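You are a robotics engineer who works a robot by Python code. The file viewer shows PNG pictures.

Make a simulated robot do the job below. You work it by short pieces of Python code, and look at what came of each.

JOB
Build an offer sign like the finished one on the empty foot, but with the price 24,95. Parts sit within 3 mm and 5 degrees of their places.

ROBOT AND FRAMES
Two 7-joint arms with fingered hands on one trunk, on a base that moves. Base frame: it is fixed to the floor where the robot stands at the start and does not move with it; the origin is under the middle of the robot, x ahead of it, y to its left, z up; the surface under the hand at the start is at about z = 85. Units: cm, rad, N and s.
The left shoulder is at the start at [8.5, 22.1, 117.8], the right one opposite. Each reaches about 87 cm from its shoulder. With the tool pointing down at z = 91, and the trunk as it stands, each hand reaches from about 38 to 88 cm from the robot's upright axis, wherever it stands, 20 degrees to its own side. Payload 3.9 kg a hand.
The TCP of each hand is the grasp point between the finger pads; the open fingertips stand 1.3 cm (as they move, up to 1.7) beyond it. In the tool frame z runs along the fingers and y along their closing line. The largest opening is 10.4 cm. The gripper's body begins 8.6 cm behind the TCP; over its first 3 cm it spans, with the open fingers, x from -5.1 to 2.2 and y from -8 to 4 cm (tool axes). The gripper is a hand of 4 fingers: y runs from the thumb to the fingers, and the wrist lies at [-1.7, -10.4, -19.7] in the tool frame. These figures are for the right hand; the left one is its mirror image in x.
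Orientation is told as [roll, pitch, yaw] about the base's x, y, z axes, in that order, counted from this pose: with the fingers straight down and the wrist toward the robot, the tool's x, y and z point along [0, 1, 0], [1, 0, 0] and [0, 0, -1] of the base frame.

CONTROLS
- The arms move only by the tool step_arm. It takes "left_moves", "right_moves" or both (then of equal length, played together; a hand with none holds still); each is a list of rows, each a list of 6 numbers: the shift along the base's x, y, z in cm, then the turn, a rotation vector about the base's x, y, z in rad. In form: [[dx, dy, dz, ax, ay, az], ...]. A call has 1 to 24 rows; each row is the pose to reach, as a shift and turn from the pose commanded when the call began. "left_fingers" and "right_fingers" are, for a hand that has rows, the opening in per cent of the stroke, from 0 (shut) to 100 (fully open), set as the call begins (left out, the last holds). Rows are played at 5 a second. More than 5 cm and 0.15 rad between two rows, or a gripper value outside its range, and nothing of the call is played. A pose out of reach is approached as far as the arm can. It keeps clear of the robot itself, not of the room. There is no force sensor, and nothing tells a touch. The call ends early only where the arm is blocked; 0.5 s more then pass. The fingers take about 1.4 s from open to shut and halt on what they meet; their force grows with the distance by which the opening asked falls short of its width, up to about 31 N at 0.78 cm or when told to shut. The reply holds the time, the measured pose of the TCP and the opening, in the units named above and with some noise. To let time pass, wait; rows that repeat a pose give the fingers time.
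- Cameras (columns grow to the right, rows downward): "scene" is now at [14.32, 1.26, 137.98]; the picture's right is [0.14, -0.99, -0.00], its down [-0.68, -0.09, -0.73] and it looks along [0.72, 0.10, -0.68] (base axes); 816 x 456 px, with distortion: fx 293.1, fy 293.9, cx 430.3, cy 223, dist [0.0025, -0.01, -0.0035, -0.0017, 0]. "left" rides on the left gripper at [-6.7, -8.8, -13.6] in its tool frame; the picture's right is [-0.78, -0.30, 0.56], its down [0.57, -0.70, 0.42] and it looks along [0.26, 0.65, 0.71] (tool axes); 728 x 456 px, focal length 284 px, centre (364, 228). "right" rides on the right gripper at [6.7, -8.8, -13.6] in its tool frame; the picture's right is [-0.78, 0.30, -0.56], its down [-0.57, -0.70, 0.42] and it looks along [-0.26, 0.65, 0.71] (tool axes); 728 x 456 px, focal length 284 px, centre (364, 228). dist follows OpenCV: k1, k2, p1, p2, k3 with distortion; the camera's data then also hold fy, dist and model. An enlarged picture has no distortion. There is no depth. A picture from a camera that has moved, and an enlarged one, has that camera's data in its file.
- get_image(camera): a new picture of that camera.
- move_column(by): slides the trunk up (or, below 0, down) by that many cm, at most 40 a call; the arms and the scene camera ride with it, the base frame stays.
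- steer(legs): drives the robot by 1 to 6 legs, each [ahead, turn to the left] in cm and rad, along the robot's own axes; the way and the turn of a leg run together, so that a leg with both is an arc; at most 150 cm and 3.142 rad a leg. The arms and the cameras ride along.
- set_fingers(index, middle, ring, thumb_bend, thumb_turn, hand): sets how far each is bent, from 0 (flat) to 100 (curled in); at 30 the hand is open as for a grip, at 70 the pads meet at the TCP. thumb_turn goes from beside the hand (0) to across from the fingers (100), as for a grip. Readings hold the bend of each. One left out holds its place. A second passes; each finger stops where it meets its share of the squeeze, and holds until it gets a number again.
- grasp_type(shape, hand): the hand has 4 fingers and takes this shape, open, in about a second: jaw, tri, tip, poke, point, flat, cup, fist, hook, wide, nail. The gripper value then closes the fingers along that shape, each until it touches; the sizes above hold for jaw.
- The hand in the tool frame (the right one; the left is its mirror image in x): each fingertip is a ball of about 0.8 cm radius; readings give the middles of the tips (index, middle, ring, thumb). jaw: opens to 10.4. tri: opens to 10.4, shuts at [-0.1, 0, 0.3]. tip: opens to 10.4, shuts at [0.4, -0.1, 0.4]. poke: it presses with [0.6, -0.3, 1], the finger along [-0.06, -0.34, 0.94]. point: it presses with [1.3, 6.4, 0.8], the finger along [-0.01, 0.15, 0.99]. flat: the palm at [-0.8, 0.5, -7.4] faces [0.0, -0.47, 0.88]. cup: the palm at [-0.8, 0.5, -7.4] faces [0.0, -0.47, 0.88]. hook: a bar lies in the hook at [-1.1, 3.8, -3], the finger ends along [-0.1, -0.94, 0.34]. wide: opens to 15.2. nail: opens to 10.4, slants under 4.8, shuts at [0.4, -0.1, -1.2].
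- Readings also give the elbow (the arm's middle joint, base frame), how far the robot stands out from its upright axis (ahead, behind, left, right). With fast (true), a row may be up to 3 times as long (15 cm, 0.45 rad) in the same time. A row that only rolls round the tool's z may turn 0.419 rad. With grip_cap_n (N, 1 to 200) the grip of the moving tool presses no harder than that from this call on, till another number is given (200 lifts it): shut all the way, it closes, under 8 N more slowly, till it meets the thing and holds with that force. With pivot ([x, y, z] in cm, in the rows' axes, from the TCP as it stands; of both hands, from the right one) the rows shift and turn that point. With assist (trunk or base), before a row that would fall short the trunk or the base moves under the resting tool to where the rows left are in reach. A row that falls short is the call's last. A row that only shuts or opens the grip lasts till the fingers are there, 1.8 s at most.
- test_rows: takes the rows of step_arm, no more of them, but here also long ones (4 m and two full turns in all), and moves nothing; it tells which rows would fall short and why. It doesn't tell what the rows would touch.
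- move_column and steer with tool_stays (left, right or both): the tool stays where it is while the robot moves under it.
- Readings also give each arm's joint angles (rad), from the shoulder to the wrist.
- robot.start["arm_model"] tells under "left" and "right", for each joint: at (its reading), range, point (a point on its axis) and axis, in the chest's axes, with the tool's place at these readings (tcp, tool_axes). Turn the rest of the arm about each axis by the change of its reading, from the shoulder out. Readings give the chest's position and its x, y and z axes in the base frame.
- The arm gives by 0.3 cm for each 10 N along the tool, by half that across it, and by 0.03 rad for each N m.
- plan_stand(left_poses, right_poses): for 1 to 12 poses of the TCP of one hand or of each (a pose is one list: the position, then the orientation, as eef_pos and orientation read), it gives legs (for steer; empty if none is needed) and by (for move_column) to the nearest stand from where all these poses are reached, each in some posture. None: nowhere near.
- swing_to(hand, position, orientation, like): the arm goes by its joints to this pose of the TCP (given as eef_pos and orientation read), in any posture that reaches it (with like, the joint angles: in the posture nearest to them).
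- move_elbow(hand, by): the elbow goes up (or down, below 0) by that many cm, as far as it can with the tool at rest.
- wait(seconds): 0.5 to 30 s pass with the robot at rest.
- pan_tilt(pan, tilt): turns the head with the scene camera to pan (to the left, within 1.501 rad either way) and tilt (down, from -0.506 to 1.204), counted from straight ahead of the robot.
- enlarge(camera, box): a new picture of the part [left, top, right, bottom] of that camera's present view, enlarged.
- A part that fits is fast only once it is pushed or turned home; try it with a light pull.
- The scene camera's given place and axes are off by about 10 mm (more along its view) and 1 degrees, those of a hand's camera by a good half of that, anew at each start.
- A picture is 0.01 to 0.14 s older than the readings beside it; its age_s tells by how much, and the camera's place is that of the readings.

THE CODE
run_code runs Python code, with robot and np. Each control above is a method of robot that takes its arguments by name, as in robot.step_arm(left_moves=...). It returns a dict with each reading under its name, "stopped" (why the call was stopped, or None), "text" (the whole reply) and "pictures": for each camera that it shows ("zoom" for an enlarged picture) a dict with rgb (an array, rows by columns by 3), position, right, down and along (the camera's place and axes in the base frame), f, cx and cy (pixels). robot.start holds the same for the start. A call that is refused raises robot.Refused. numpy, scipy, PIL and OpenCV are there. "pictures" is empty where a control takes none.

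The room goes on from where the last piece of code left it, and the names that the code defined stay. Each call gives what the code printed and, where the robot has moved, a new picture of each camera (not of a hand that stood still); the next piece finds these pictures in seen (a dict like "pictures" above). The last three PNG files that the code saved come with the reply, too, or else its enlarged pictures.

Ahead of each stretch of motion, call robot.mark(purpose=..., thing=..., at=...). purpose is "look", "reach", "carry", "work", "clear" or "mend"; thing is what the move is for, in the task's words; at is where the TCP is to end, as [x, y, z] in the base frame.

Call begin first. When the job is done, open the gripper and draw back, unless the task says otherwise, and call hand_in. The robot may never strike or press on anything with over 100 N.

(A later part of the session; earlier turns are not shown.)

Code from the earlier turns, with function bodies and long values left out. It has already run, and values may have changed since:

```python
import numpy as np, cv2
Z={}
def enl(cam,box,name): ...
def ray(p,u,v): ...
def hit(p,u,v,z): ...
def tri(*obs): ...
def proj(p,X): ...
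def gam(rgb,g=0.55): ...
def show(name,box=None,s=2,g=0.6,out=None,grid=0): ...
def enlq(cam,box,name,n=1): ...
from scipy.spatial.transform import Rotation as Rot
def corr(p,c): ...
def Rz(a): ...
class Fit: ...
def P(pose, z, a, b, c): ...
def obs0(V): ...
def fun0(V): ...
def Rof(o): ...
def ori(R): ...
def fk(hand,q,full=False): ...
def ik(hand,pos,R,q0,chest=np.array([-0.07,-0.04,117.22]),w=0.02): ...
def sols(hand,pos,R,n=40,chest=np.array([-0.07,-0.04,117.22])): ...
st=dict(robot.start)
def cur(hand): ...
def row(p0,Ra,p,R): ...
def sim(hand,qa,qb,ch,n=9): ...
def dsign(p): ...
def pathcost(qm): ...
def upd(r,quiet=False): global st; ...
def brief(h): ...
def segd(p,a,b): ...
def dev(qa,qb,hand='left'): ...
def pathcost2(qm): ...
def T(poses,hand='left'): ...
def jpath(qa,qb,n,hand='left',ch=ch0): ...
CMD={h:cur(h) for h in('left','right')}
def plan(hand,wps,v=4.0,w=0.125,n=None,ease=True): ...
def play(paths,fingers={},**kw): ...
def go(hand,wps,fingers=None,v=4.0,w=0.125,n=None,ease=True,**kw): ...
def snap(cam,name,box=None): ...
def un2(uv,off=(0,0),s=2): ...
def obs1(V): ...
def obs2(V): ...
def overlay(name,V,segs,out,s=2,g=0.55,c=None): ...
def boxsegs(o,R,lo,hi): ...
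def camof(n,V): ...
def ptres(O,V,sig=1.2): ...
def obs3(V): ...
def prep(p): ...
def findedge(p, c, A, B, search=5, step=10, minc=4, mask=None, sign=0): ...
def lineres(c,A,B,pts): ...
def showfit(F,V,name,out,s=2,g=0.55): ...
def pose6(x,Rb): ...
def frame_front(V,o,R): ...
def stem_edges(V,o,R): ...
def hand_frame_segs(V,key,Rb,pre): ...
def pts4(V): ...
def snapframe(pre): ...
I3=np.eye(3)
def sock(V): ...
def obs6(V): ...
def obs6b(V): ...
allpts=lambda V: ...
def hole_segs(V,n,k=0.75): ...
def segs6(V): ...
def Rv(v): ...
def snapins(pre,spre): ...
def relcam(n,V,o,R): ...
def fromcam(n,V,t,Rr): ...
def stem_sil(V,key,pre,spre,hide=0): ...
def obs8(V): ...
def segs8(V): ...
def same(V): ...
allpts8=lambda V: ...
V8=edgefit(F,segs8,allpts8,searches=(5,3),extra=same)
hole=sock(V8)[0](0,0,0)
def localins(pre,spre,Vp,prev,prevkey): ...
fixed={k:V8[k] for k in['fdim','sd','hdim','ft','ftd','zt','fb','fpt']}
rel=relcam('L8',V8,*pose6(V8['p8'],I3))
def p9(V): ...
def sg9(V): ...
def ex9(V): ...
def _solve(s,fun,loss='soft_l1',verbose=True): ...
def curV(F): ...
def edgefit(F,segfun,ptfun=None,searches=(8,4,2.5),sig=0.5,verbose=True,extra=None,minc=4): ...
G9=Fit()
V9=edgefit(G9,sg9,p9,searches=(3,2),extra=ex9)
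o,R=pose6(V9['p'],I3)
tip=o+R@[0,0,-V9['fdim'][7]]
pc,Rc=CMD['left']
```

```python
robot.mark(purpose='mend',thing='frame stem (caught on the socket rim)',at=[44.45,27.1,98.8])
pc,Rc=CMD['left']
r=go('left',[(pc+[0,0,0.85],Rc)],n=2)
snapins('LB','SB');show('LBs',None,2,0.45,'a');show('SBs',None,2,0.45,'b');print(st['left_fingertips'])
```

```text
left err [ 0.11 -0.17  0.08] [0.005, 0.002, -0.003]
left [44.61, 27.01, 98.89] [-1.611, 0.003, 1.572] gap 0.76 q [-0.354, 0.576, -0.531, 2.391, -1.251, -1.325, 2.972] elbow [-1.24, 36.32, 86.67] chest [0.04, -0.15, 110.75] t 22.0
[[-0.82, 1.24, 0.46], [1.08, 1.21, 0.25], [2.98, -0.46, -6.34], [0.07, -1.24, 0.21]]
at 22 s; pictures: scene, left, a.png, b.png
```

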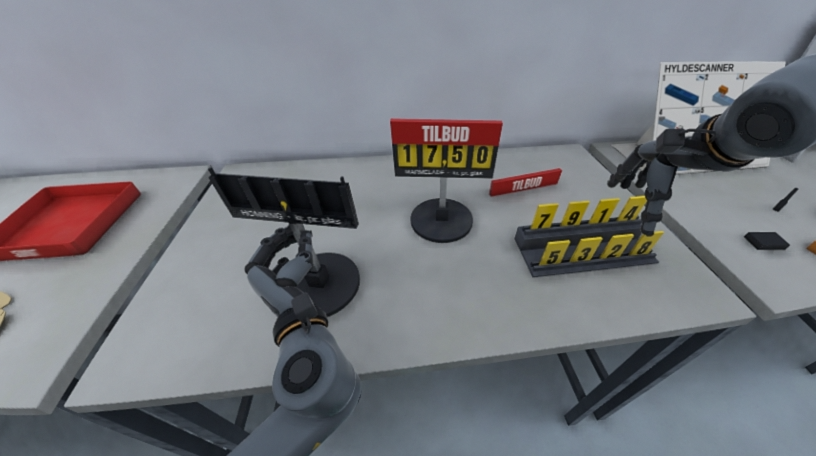

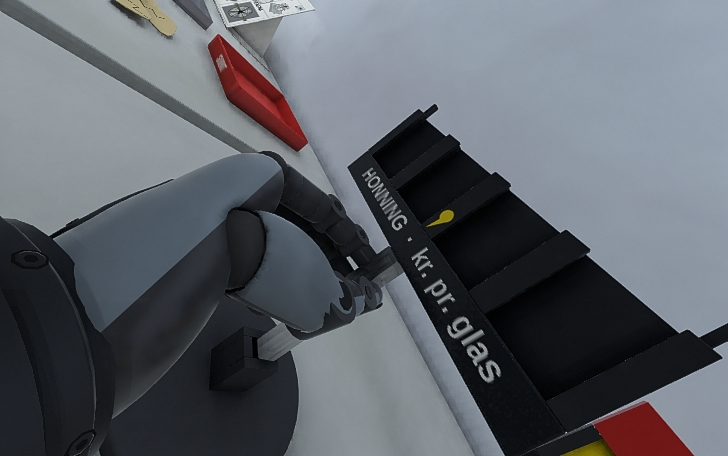

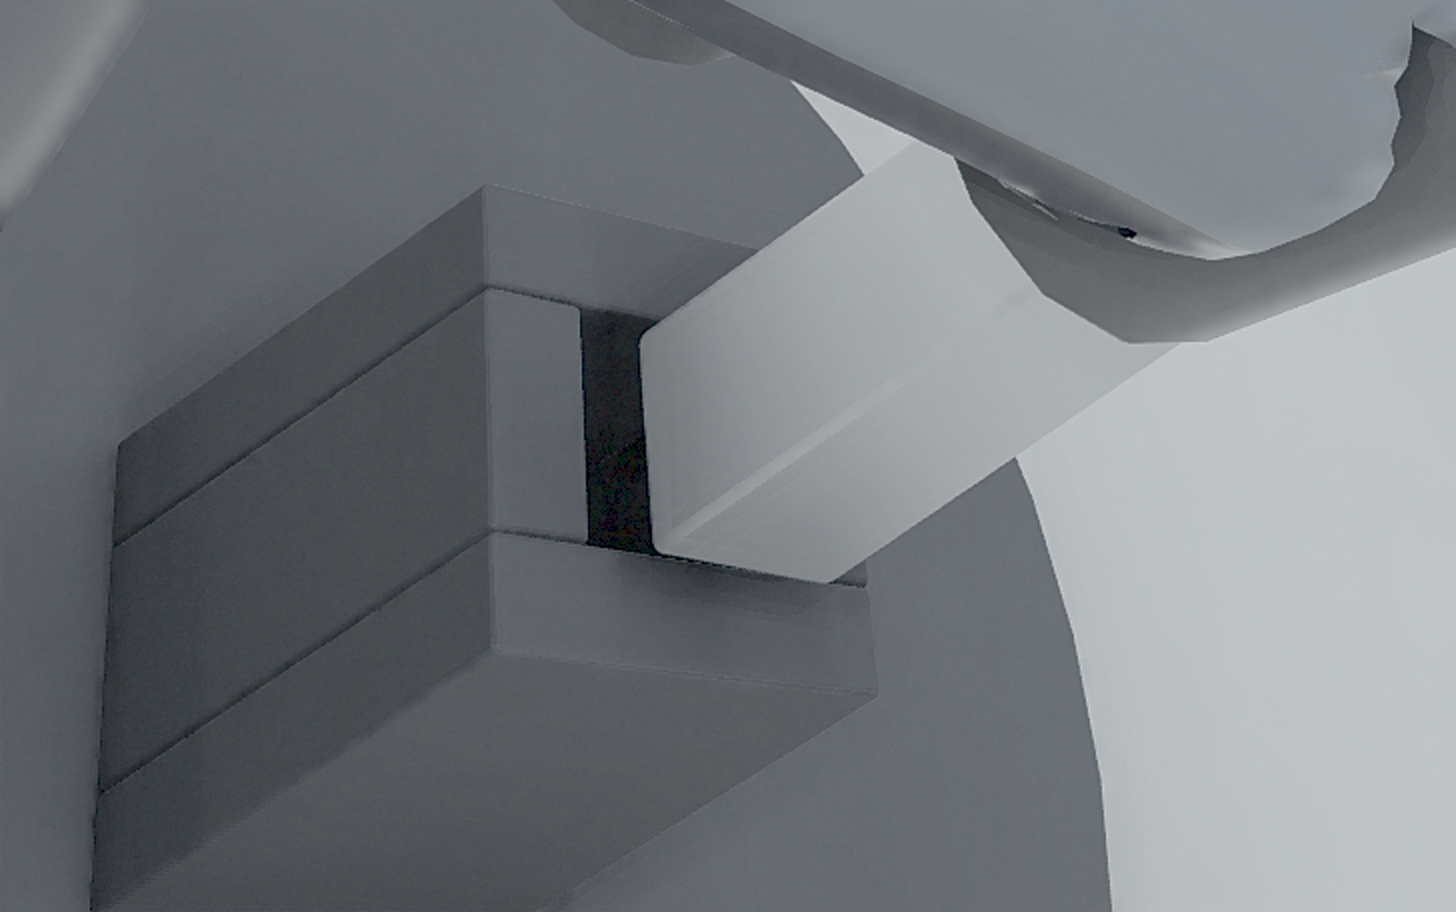

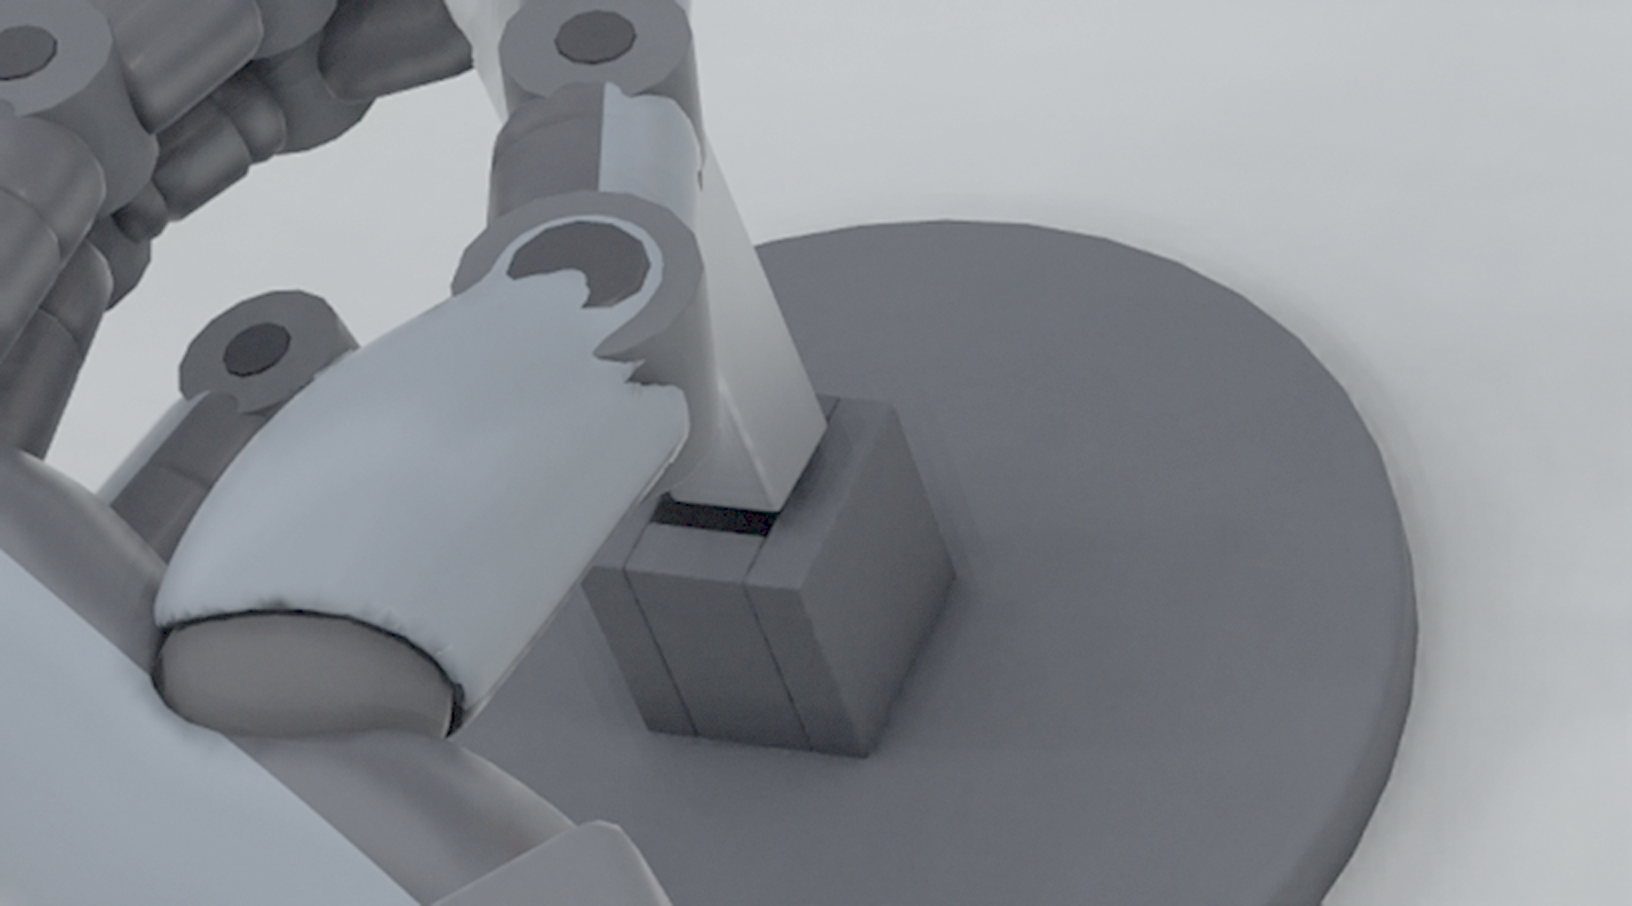

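```python
def fitins(pre,spre,pts,x0,extra_pts=None):
    G=Fit();G.fixed=dict(fixed,scene=V8['scene'],left=V8['left'])
    G.add('p',x0);G.add('s'+pre,[0]*6,[.08]*3+[.0015]*3);G.add('s'+spre,[0]*6,[.08]*3+[.0015]*3)
    def pf(V):
        s,hi,ho=sock(V);o,R=pose6(V['p'],I3);g,Ls=stem_edges(V,o,R);E,f=frame_front(V,o,R)
        return [(X,n,un2(uv)) for X,n,uv in pts(V,s,hi,ho,V['fb'],g,Ls,f)]
    def pf0(V):
        o,R=pose6(V['p'],I3);E,f=frame_front(V,o,R)
        return pf(V)+(extra_pts(V,f) if extra_pts else [])
    G.solve(lambda V:ptres(pf0(V),V),verbose=False)
    V=edgefit(G,lambda V:stem_sil(V,'p',pre,spre),pf,searches=(10,5,2.5))
    o,R=pose6(V['p'],I3);tip=o+R@[0,0,-V['fdim'][7]];print('hole-tip',np.round(sock(V)[0](0,0,0)-tip,3).tolist())
    return G,V,tip,R
GB,VB,tip,R=fitins('LB','SB',lambda V,s,hi,ho,fb,g,Ls,f:[(s(ho,-1,1),'LBs',(484,184)),(s(ho,1,-1),'LBs',(879,695)),(s(ho,-1,-1),'LBs',(494,653)),(s(hi,-1,1),'LBs',(580,307)),(s(hi,-1,-1),'LBs',(588,544)),(s(ho,-1,1,fb),'LBs',(118,445)),(g(-1,1,-Ls),'LBs',(638,338)),(g(-1,-1,-Ls),'LBs',(655,553)),(g(1,-1,-Ls),'LBs',(830,584)),
  (s(hi,-1,1),'SBs',(651,522)),(s(hi,-1,-1),'SBs',(766,535)),(s(ho,1,-1),'SBs',(892,402)),(s(ho,-1,-1),'SBs',(798,590)),(s(ho,-1,-1,fb),'SBs',(868,757)),(s(ho,-1,1,fb),'SBs',(648,730)),(g(-1,-1,-Ls),'SBs',(778,512)),(g(1,-1,-Ls),'SBs',(826,425))],V9['p'],
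  lambda V,f:[(f(V['W']/2,0),'LB',(346,166)),(f(V['W']/2,V['fdim'][2]),'LB',(418,110)),(f(-V['W']/2,V['fdim'][2]),'LB',(722,358)),(f(*V['fpt'][2:]),'LB',(410,239))])
showfit(GB,VB,'LBc','a');showfit(GB,VB,'SBf','b')
```

```text
p [45.169, 27.144, 101.702, -0.039, 0.015, -0.037] +- [0.03, 0.022, 0.032, 0.001, 0.001, 0.001]
rms 0.28 n 408
hole-tip [-0.04, 0.286, -0.352]
at 22 s; pictures: a.png, b.png
```

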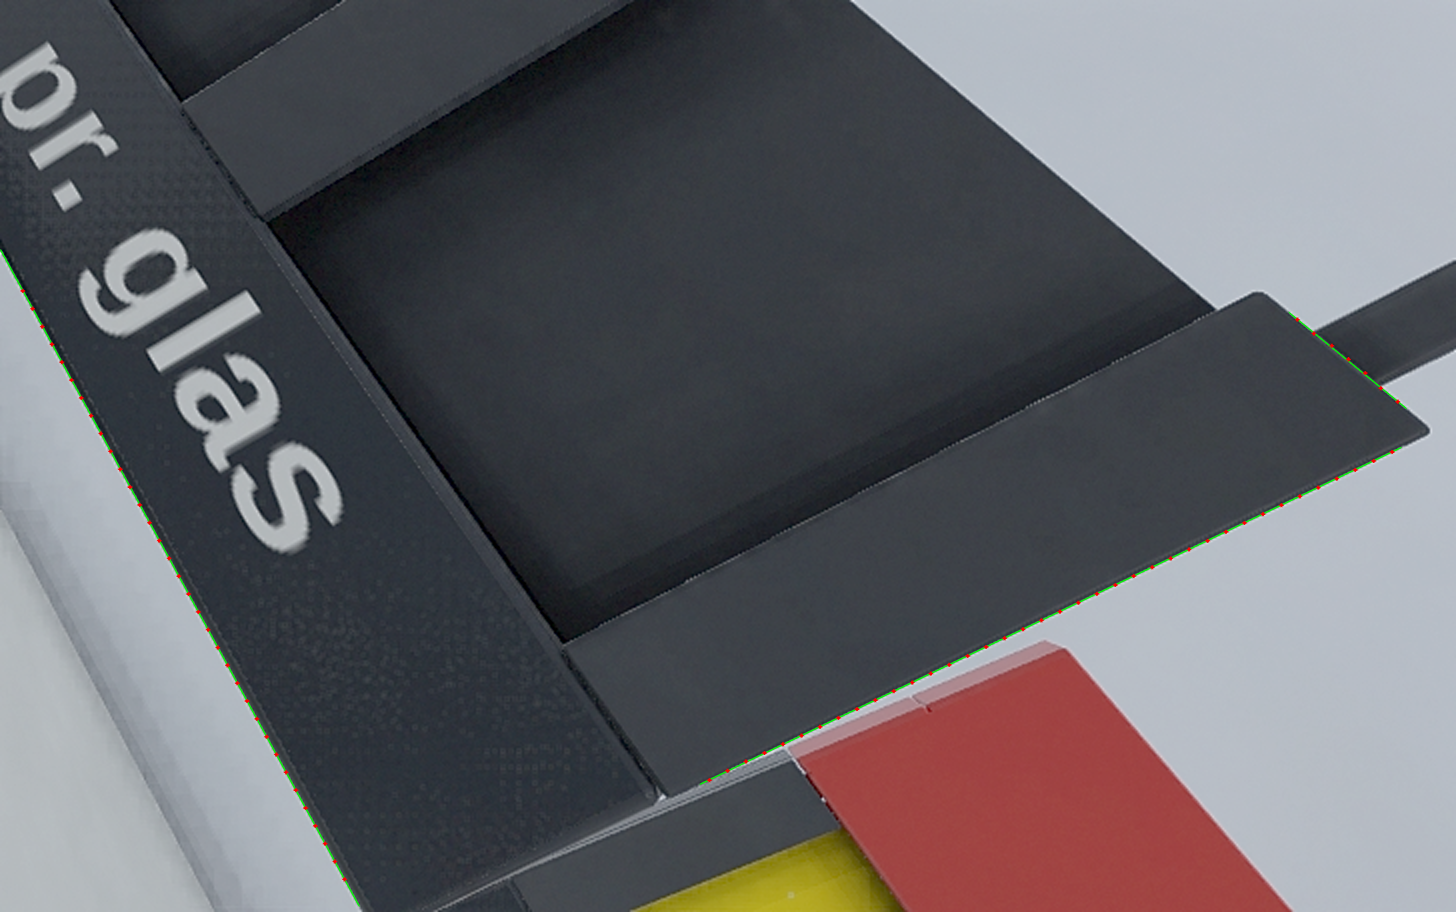

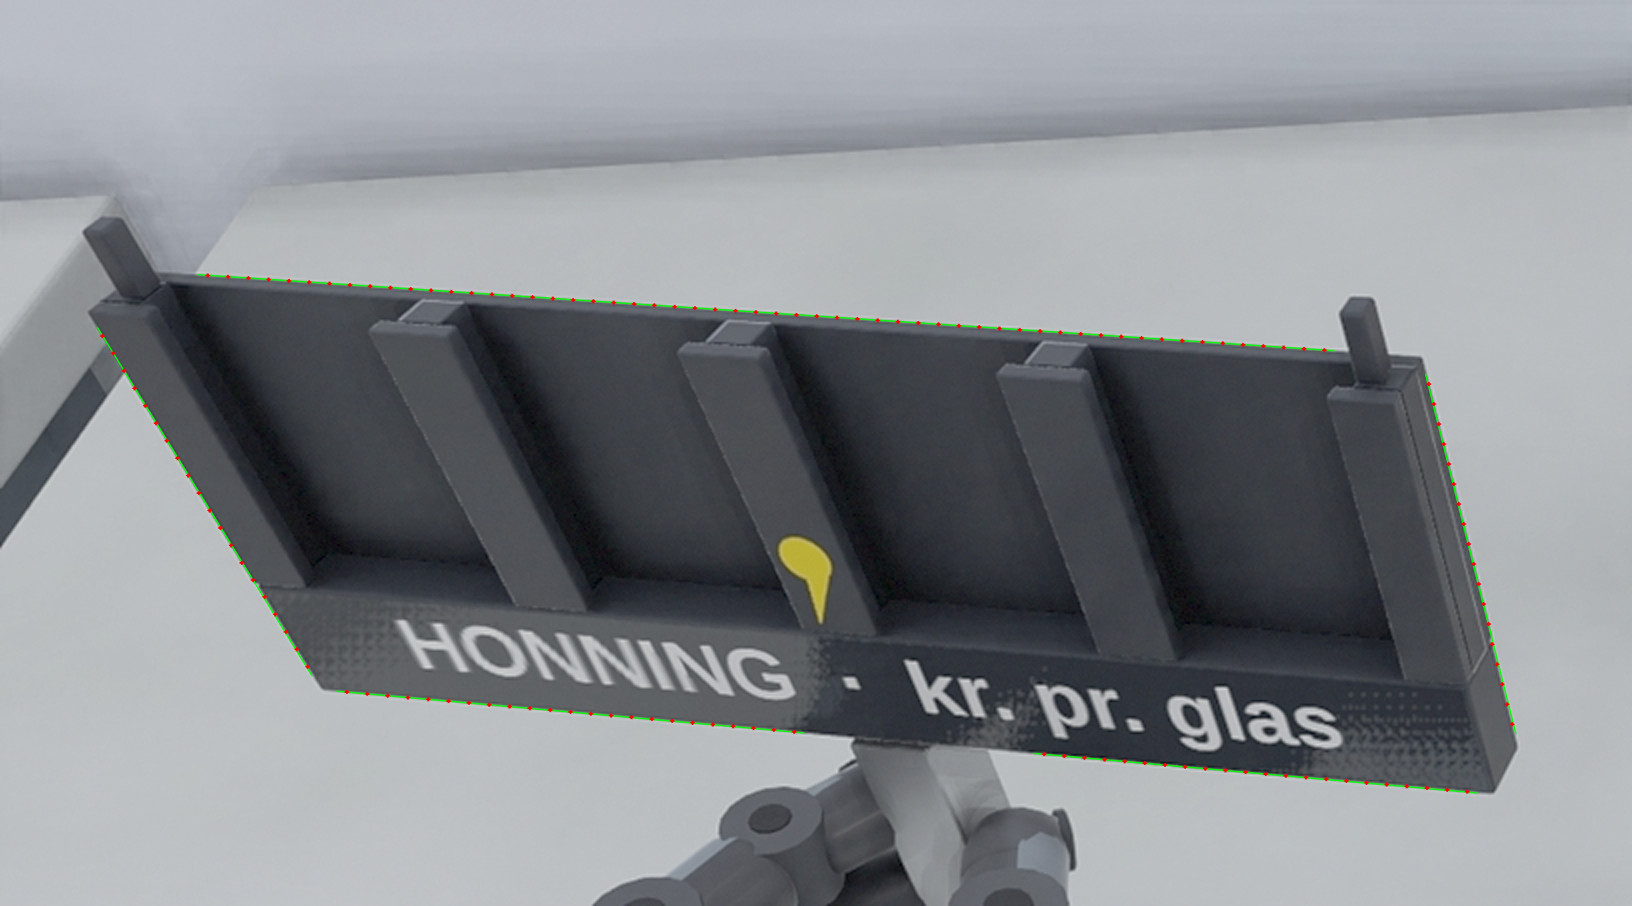

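```python
robot.mark(purpose='work',thing='frame stem into the foot',at=[44.45,26.95,95.2])
pa,Ra=cur('left');tipL=Ra.T@(tip-pa);RL=Ra.T@R   # tip and frame axes in the tool frame
errp=np.array([0.05,-0.17,0.05]);errR=Rv([0.005,0.002,-0.003])
def tool_for(tp,rv):
    Rt=Rz(V8['ft'][2])@Rv(rv)@RL.T
    return (tp-Rt@tipL-errp,errR.T@Rt)
tl=[-0.07,0.07,0]
path=[tool_for(hole+[-0.1,-0.25,0.35],[-0.055,0.04,0]),tool_for(hole+[-0.22,-0.22,0.25],tl),tool_for(hole+[-0.22,-0.22,-0.1],tl),tool_for(hole+[-0.07,-0.07,-0.15],tl),tool_for(hole+[0.08,0.08,-0.2],tl),tool_for(hole+[0.22,0.22,-0.3],tl)]
r=play({'left':path})
snapins('LC','SC');show('LCs',None,2,0.45,'a');show('SCs',None,2,0.45,'b');print(st['left_fingertips'])
```

```text
left err [-0.03 -0.14  0.19] [0.003, -0.005, -0.0]
left [45.19, 27.79, 98.37] [-1.561, 0.034, 1.596] gap 0.73 q [-0.358, 0.478, -0.501, 2.389, -1.22, -1.299, 2.885] elbow [-1.3, 33.91, 85.64] chest [-0.01, -0.18, 110.8] t 23.5
[[-0.86, 1.21, 0.43], [1.08, 1.21, 0.25], [2.98, -0.46, -6.34], [-0.11, -1.27, 0.21]]
at 24 s; pictures: scene, left, a.png, b.png
```

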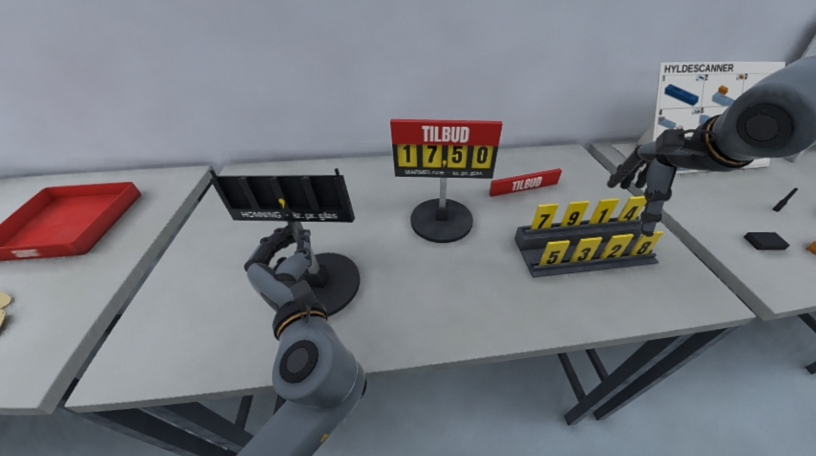

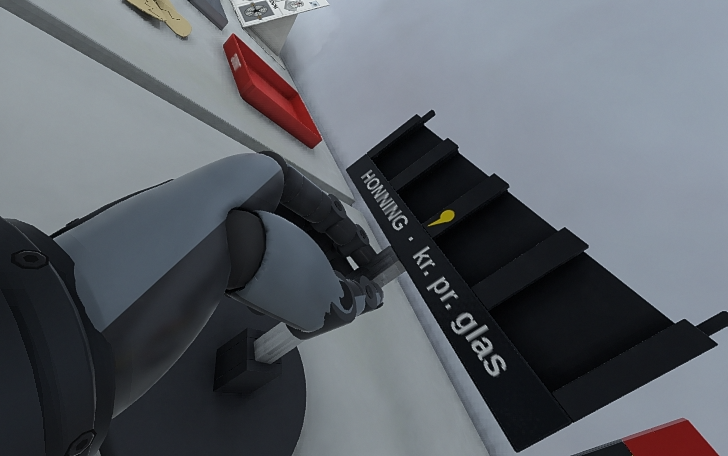

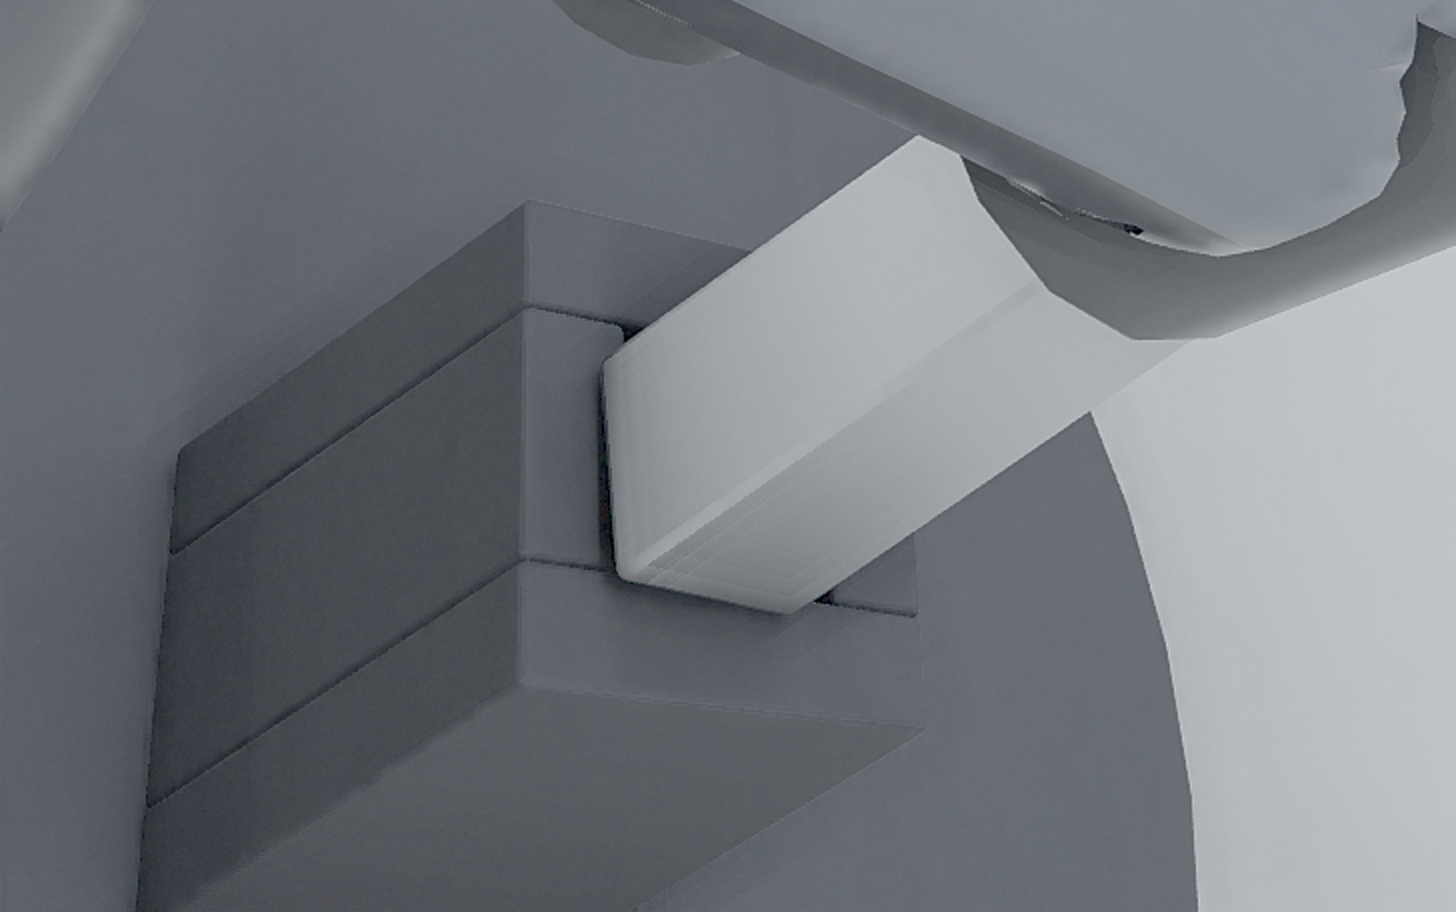

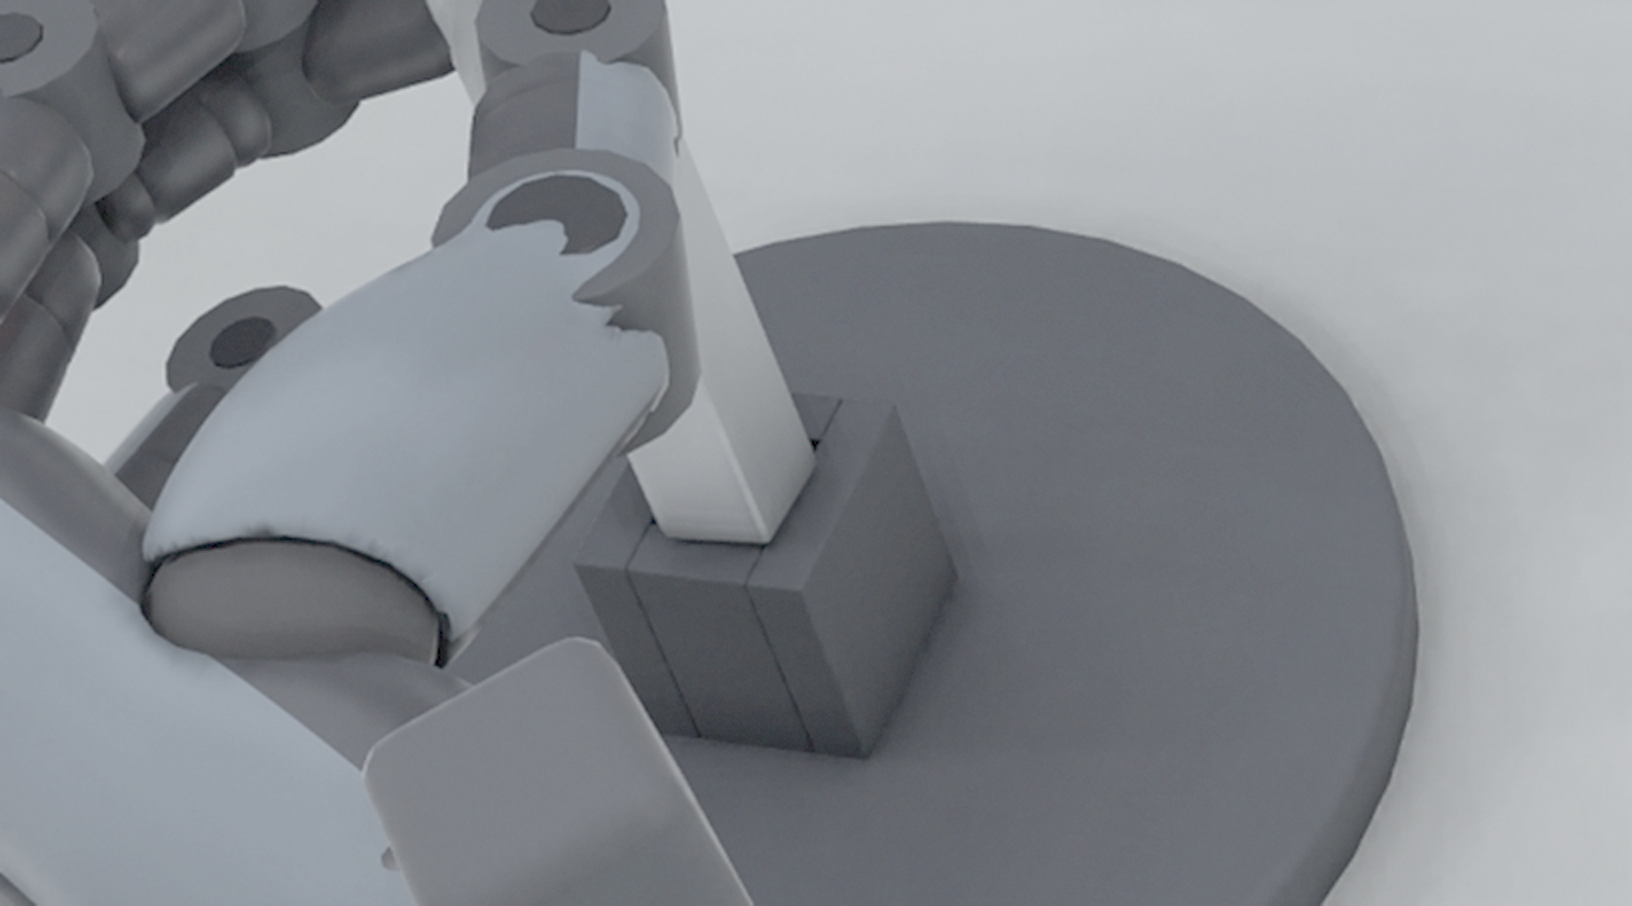

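```python
GC,VC,tip,R=fitins('LC','SC',lambda V,s,hi,ho,fb,g,Ls,f:[(s(ho,-1,1),'LCs',(526,200)),(s(ho,1,-1),'LCs',(926,728)),(s(ho,-1,-1),'LCs',(518,686)),(s(hi,-1,1),'LCs',(624,324)),(s(hi,1,-1),'LCs',(833,603)),(s(ho,-1,1,fb),'LCs',(177,451)),(g(-1,1,-Ls),'LCs',(603,364)),(g(-1,-1,-Ls),'LCs',(620,580)),(g(1,-1,-Ls),'LCs',(792,616)),
  (s(ho,-1,1),'SCs',(575,565)),(s(ho,1,-1),'SCs',(894,403)),(s(ho,-1,-1),'SCs',(800,591)),(s(ho,-1,-1,fb),'SCs',(869,758)),(g(-1,-1,-Ls),'SCs',(768,545)),(g(1,-1,-Ls),'SCs',(816,461)),(g(-1,1,-Ls),'SCs',(665,538))],VB['p'],
  lambda V,f:[(f(V['W']/2,0),'LC',(345,169)),(f(V['W']/2,V['fdim'][2]),'LC',(416,114)),(f(-V['W']/2,V['fdim'][2]),'LC',(717,345)),(f(-V['W']/2,0),'LC',(515,452)),(f(*V['fpt'][2:]),'LC',(411,240))])
for nm,V,k,pre in [('8',V8,'p8','L8'),('9',V9,'p','L9'),('B',VB,'p','LB'),('C',VC,'p','LC')]:
    s=Z[pre]['st'];Ra=Rof(s['left_orientation']);pa=np.array(s['left_eef_pos']);o,Rr=pose6(V[k],I3)
    print(nm,'root in tool',Ra.T@(o-pa),'tip',Ra.T@(o+Rr@[0,0,-11.4]-pa),'cam in tool',Ra.T@(Z[pre]['position']-pa))
```

```text
p [45.961, 28.001, 101.194, -0.103, 0.106, -0.013] +- [0.029, 0.022, 0.033, 0.001, 0.001, 0.001]
rms 0.32 n 407
hole-tip [0.204, 0.147, 0.042]
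8 root in tool [-2.69  0.    0.59] tip [8.71 0.06 0.15] cam in tool [ -6.85  -8.7  -13.66]
9 root in tool [-2.8  -0.07  0.59] tip [ 8.59 -0.03  0.14] cam in tool [ -6.85  -8.83 -13.72]
B root in tool [-2.79  0.12  0.67] tip [ 8.59 -0.28  0.04] cam in tool [ -6.79  -8.56 -13.62]
C root in tool [-2.84  0.09  0.75] tip [ 8.48 -0.65 -0.38] cam in tool [ -6.8   -8.75 -13.69]
at 24 s; pictures: none, as the robot has not moved
```

```python
pc,Rc=CMD['left']
r=play({'left':[(pc+[0.05,0.03,0.14],Rc),(pc+[0.18,0.12,0.18],Rc),(pc+[0.32,0.24,0.16],Rc)]})
snapins('LD','SD');show('LDs',None,2,0.45,'a');show('SDs',None,2,0.45,'b');print(st['left_fingertips'])
```

```text
left err [ 0.08 -0.15 -0.18] [0.001, 0.001, 0.001]
left [45.62, 28.02, 98.16] [-1.555, 0.036, 1.598] gap 0.73 q [-0.349, 0.476, -0.492, 2.382, -1.204, -1.295, 2.878] elbow [-1.14, 34.1, 85.36] chest [0.06, -0.15, 110.78] t 24.4
[[-0.8, 1.23, 0.36], [1.08, 1.21, 0.25], [2.98, -0.46, -6.34], [0.01, -1.21, 0.14]]
at 24 s; pictures: scene, left, a.png, b.png
```

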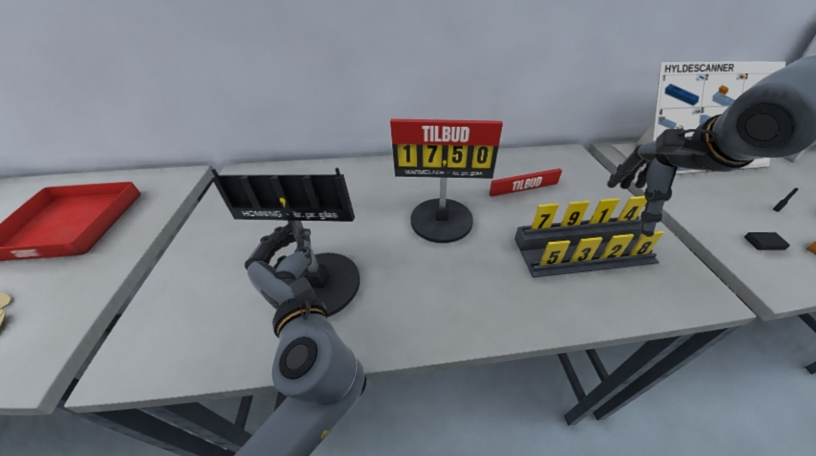

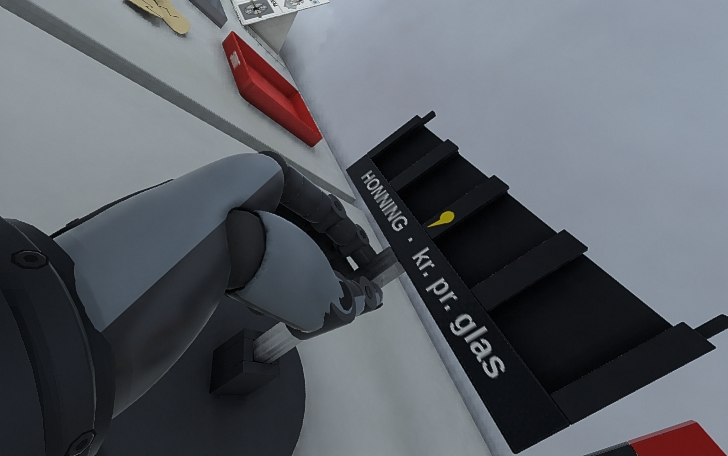

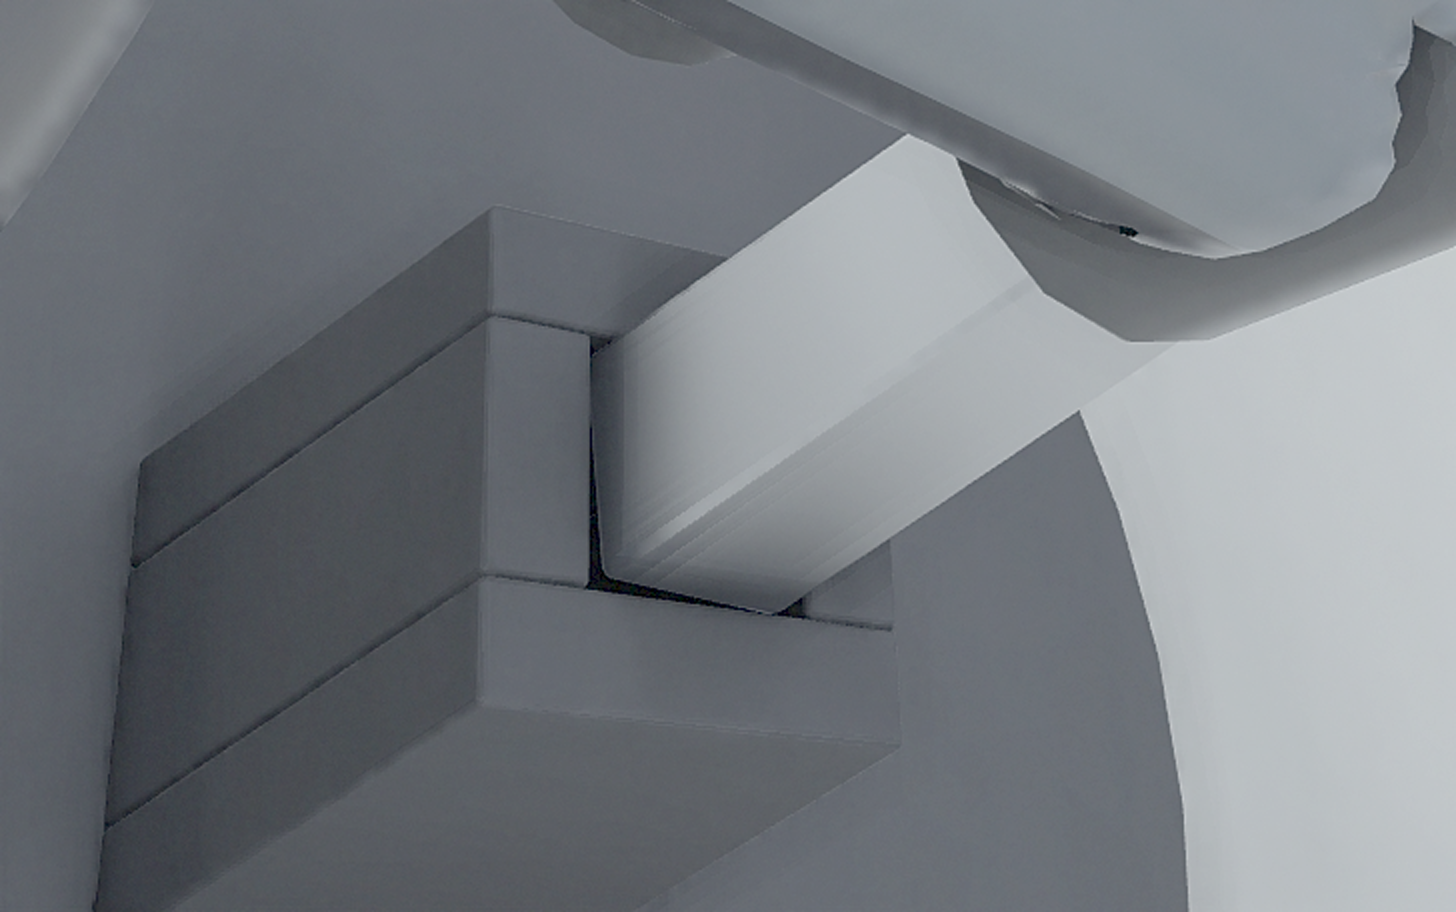

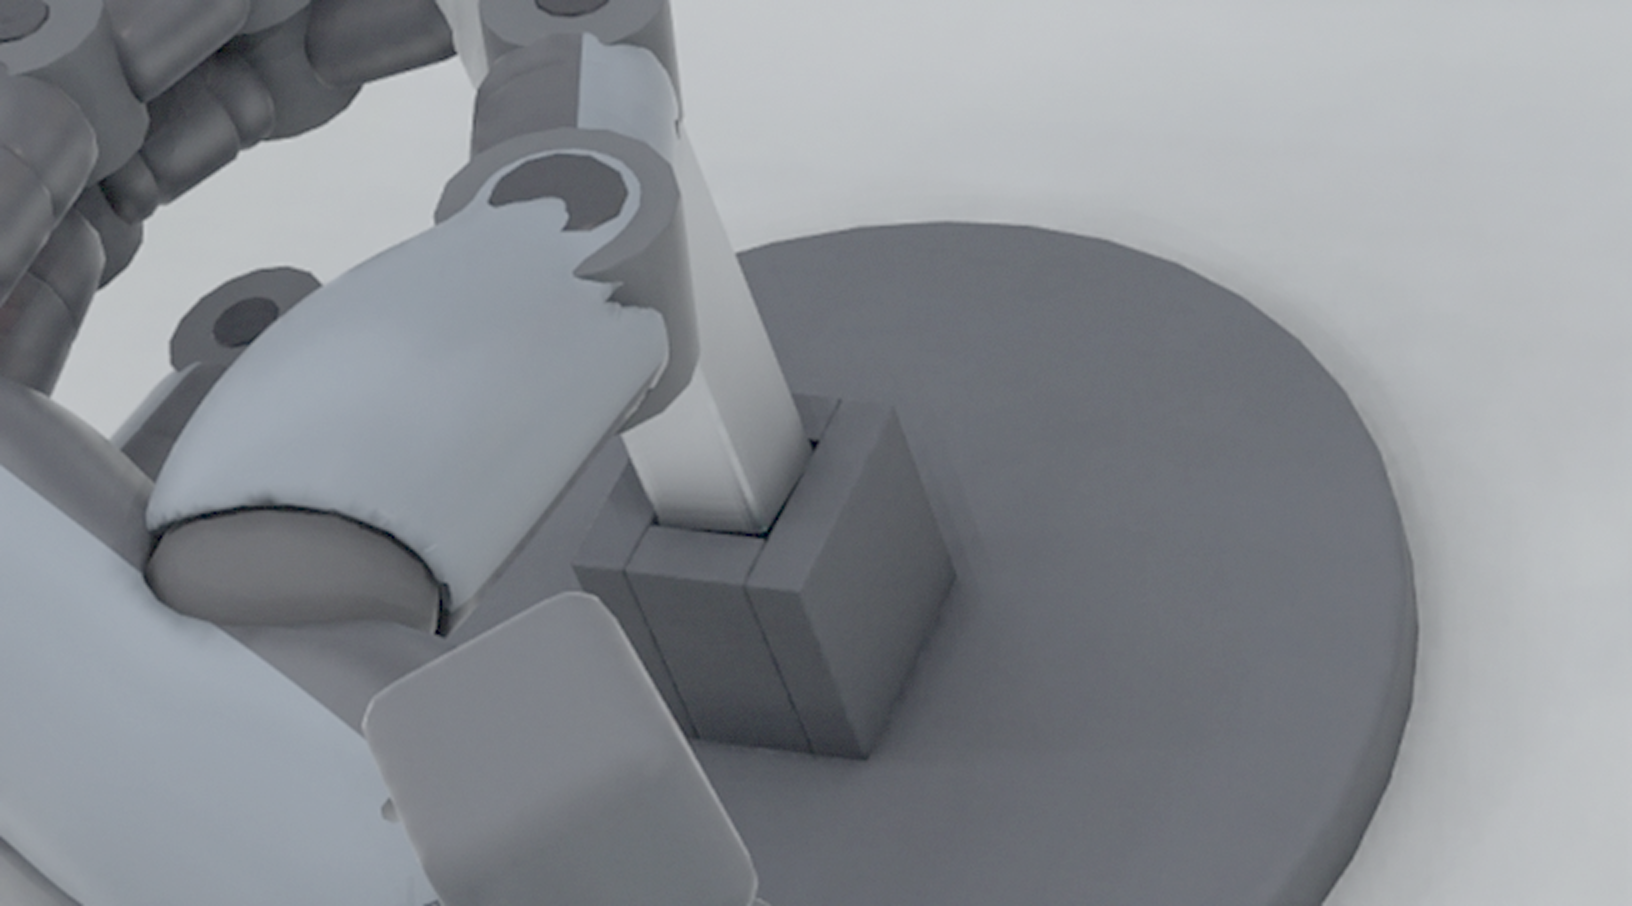

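```python
GD,VD,tip,R=fitins('LD','SD',lambda V,s,hi,ho,fb,g,Ls,f:[(s(ho,-1,1),'LDs',(493,206)),(s(ho,1,-1),'LDs',(900,746)),(s(ho,-1,-1),'LDs',(479,703)),(s(hi,-1,1),'LDs',(590,334)),(s(hi,-1,-1),'LDs',(587,587)),(s(hi,1,-1),'LDs',(805,617)),(s(ho,-1,1,fb),'LDs',(140,462)),(g(-1,-1,-Ls),'LDs',(603,577)),(g(1,-1,-Ls),'LDs',(775,616)),
  (s(ho,-1,1),'SDs',(574,565)),(s(ho,1,-1),'SDs',(893,404)),(s(ho,-1,-1),'SDs',(799,592)),(s(ho,-1,-1,fb),'SDs',(868,758))],VC['p'],
  lambda V,f:[(f(V['W']/2,0),'LD',(345,169)),(f(V['W']/2,V['fdim'][2]),'LD',(417,115)),(f(-V['W']/2,V['fdim'][2]),'LD',(716,347)),(f(-V['W']/2,0),'LD',(514,454)),(f(*V['fpt'][2:]),'LD',(411,240))])
pc,Rc=CMD['left'];tipL=Rc.T@(tip-pc);RL=Rc.T@R
def tool_for(tp,rv):
    Rt=Rz(V8['ft'][2])@Rv(rv)@RL.T
    return (tp-Rt@tipL,Rt)
t0=Rot.from_matrix(Rz(V8['ft'][2]).T@R).as_rotvec();print(t0)
path=[tool_for(tip+[0,0,-0.3],t0*0.9),tool_for(tip+[0,0,-0.6],t0*0.55),tool_for(hole+[0.02,0.02,-0.95],t0*0.25),tool_for(hole+[0,0,-1.3],t0*0.1),tool_for(hole+[0,0,-1.7],t0*0.05)]
print(ori(path[-1][1]))
T(path);T(path+[tool_for(hole+[0,0,-2.6],t0*0.05),tool_for(hole+[0,0,-3.7],t0*0.05)])
```

```text
p [46.377, 28.161, 100.986, -0.102, 0.121, -0.015] +- [0.029, 0.021, 0.033, 0.001, 0.001, 0.001]
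rms 0.52 n 395
hole-tip [-0.042, -0.027, 0.232]
[-0.1   0.12  0.  ]
[-1.67 -0.06  1.6 ]
   left hand would fall short: row 5 (row 5: joint 7 at its end (1 is at the shoulder); short by 0.6 cm and 0.017 rad; another posture of the arm reaches the last pose; with assist the robot looks for a place from which the rows are in reach) | left fingertips at the last pose, as now bent (base frame): [[44.7, 28.5, 98.1], [44.8, 28.6, 96.2], [38.4, 27.0, 93.5], [44.7, 26.2, 97.2]]
   left hand would fall short: row 5, 6, 7 (row 5: joint 7 at its end (1 is at the shoulder); short by 0.6 cm and 0.017 rad; another posture of the arm reaches the last pose; with assist the robot looks for a place from which the rows are in reach) | left fingertips at the last pose, as now bent (base frame): [[44.7, 28.5, 96.1], [44.8, 28.6, 94.2], [38.4, 27.0, 91.5], [44.7, 26.2, 95.2]]
at 24 s; pictures: scene
```

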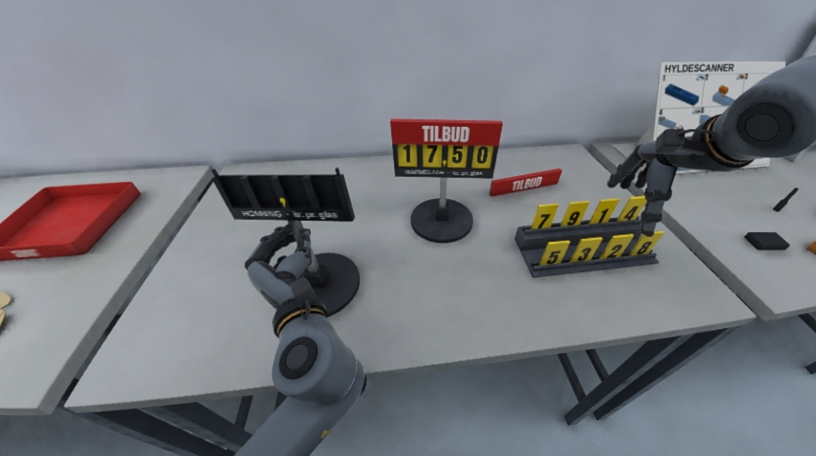

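```python
gp=np.array([0,-0.1,0.47])
def part(tp,k,share=0.7):
    p,Rt=tool_for(tp,t0*k);_,Rp=tool_for(tp,t0*(1-share*(1-k)))
    return (p+Rt@gp-Rp@gp,Rp)
path=[part(tip+[0,0,-0.3],0.9),part(tip+[0,0,-0.55],0.55),part(hole+[0.02,0.02,-1.0],0.25),part(hole+[0,0,-1.4],0.05)]
rr=robot.test_rows(left_moves=[row(*CMD['left'],p,R_) for p,R_ in path]);print(rr['text'])
if 'every row' in rr['text']:
    r=play({'left':path})
    snapins('LE','SE');show('LEs',None,2,0.45,'a');show('SEs',None,2,0.45,'b');print(st['left_fingertips'])
```

```text
every row is in reach
left fingertips at the last pose, as now bent (base frame): [[44.9, 28.4, 98.2], [44.9, 28.4, 96.3], [38.4, 26.7, 93.9], [44.8, 26.0, 97.3]]
left err [ 0.19 -0.03  0.09] [0.001, -0.001, 0.002]
left [44.68, 27.29, 97.36] [-1.639, -0.029, 1.598] gap 0.67 q [-0.463, 0.37, -0.463, 2.311, -1.443, -1.133, 3.012] elbow [-4.24, 31.0, 85.13] chest [0.09, -0.12, 110.73] t 25.8
[[-0.79, 1.1, 0.41], [1.06, 1.08, 0.28], [2.98, -0.46, -6.34], [0.14, -1.27, 0.2]]
at 26 s; pictures: scene, left, a.png, b.png
```

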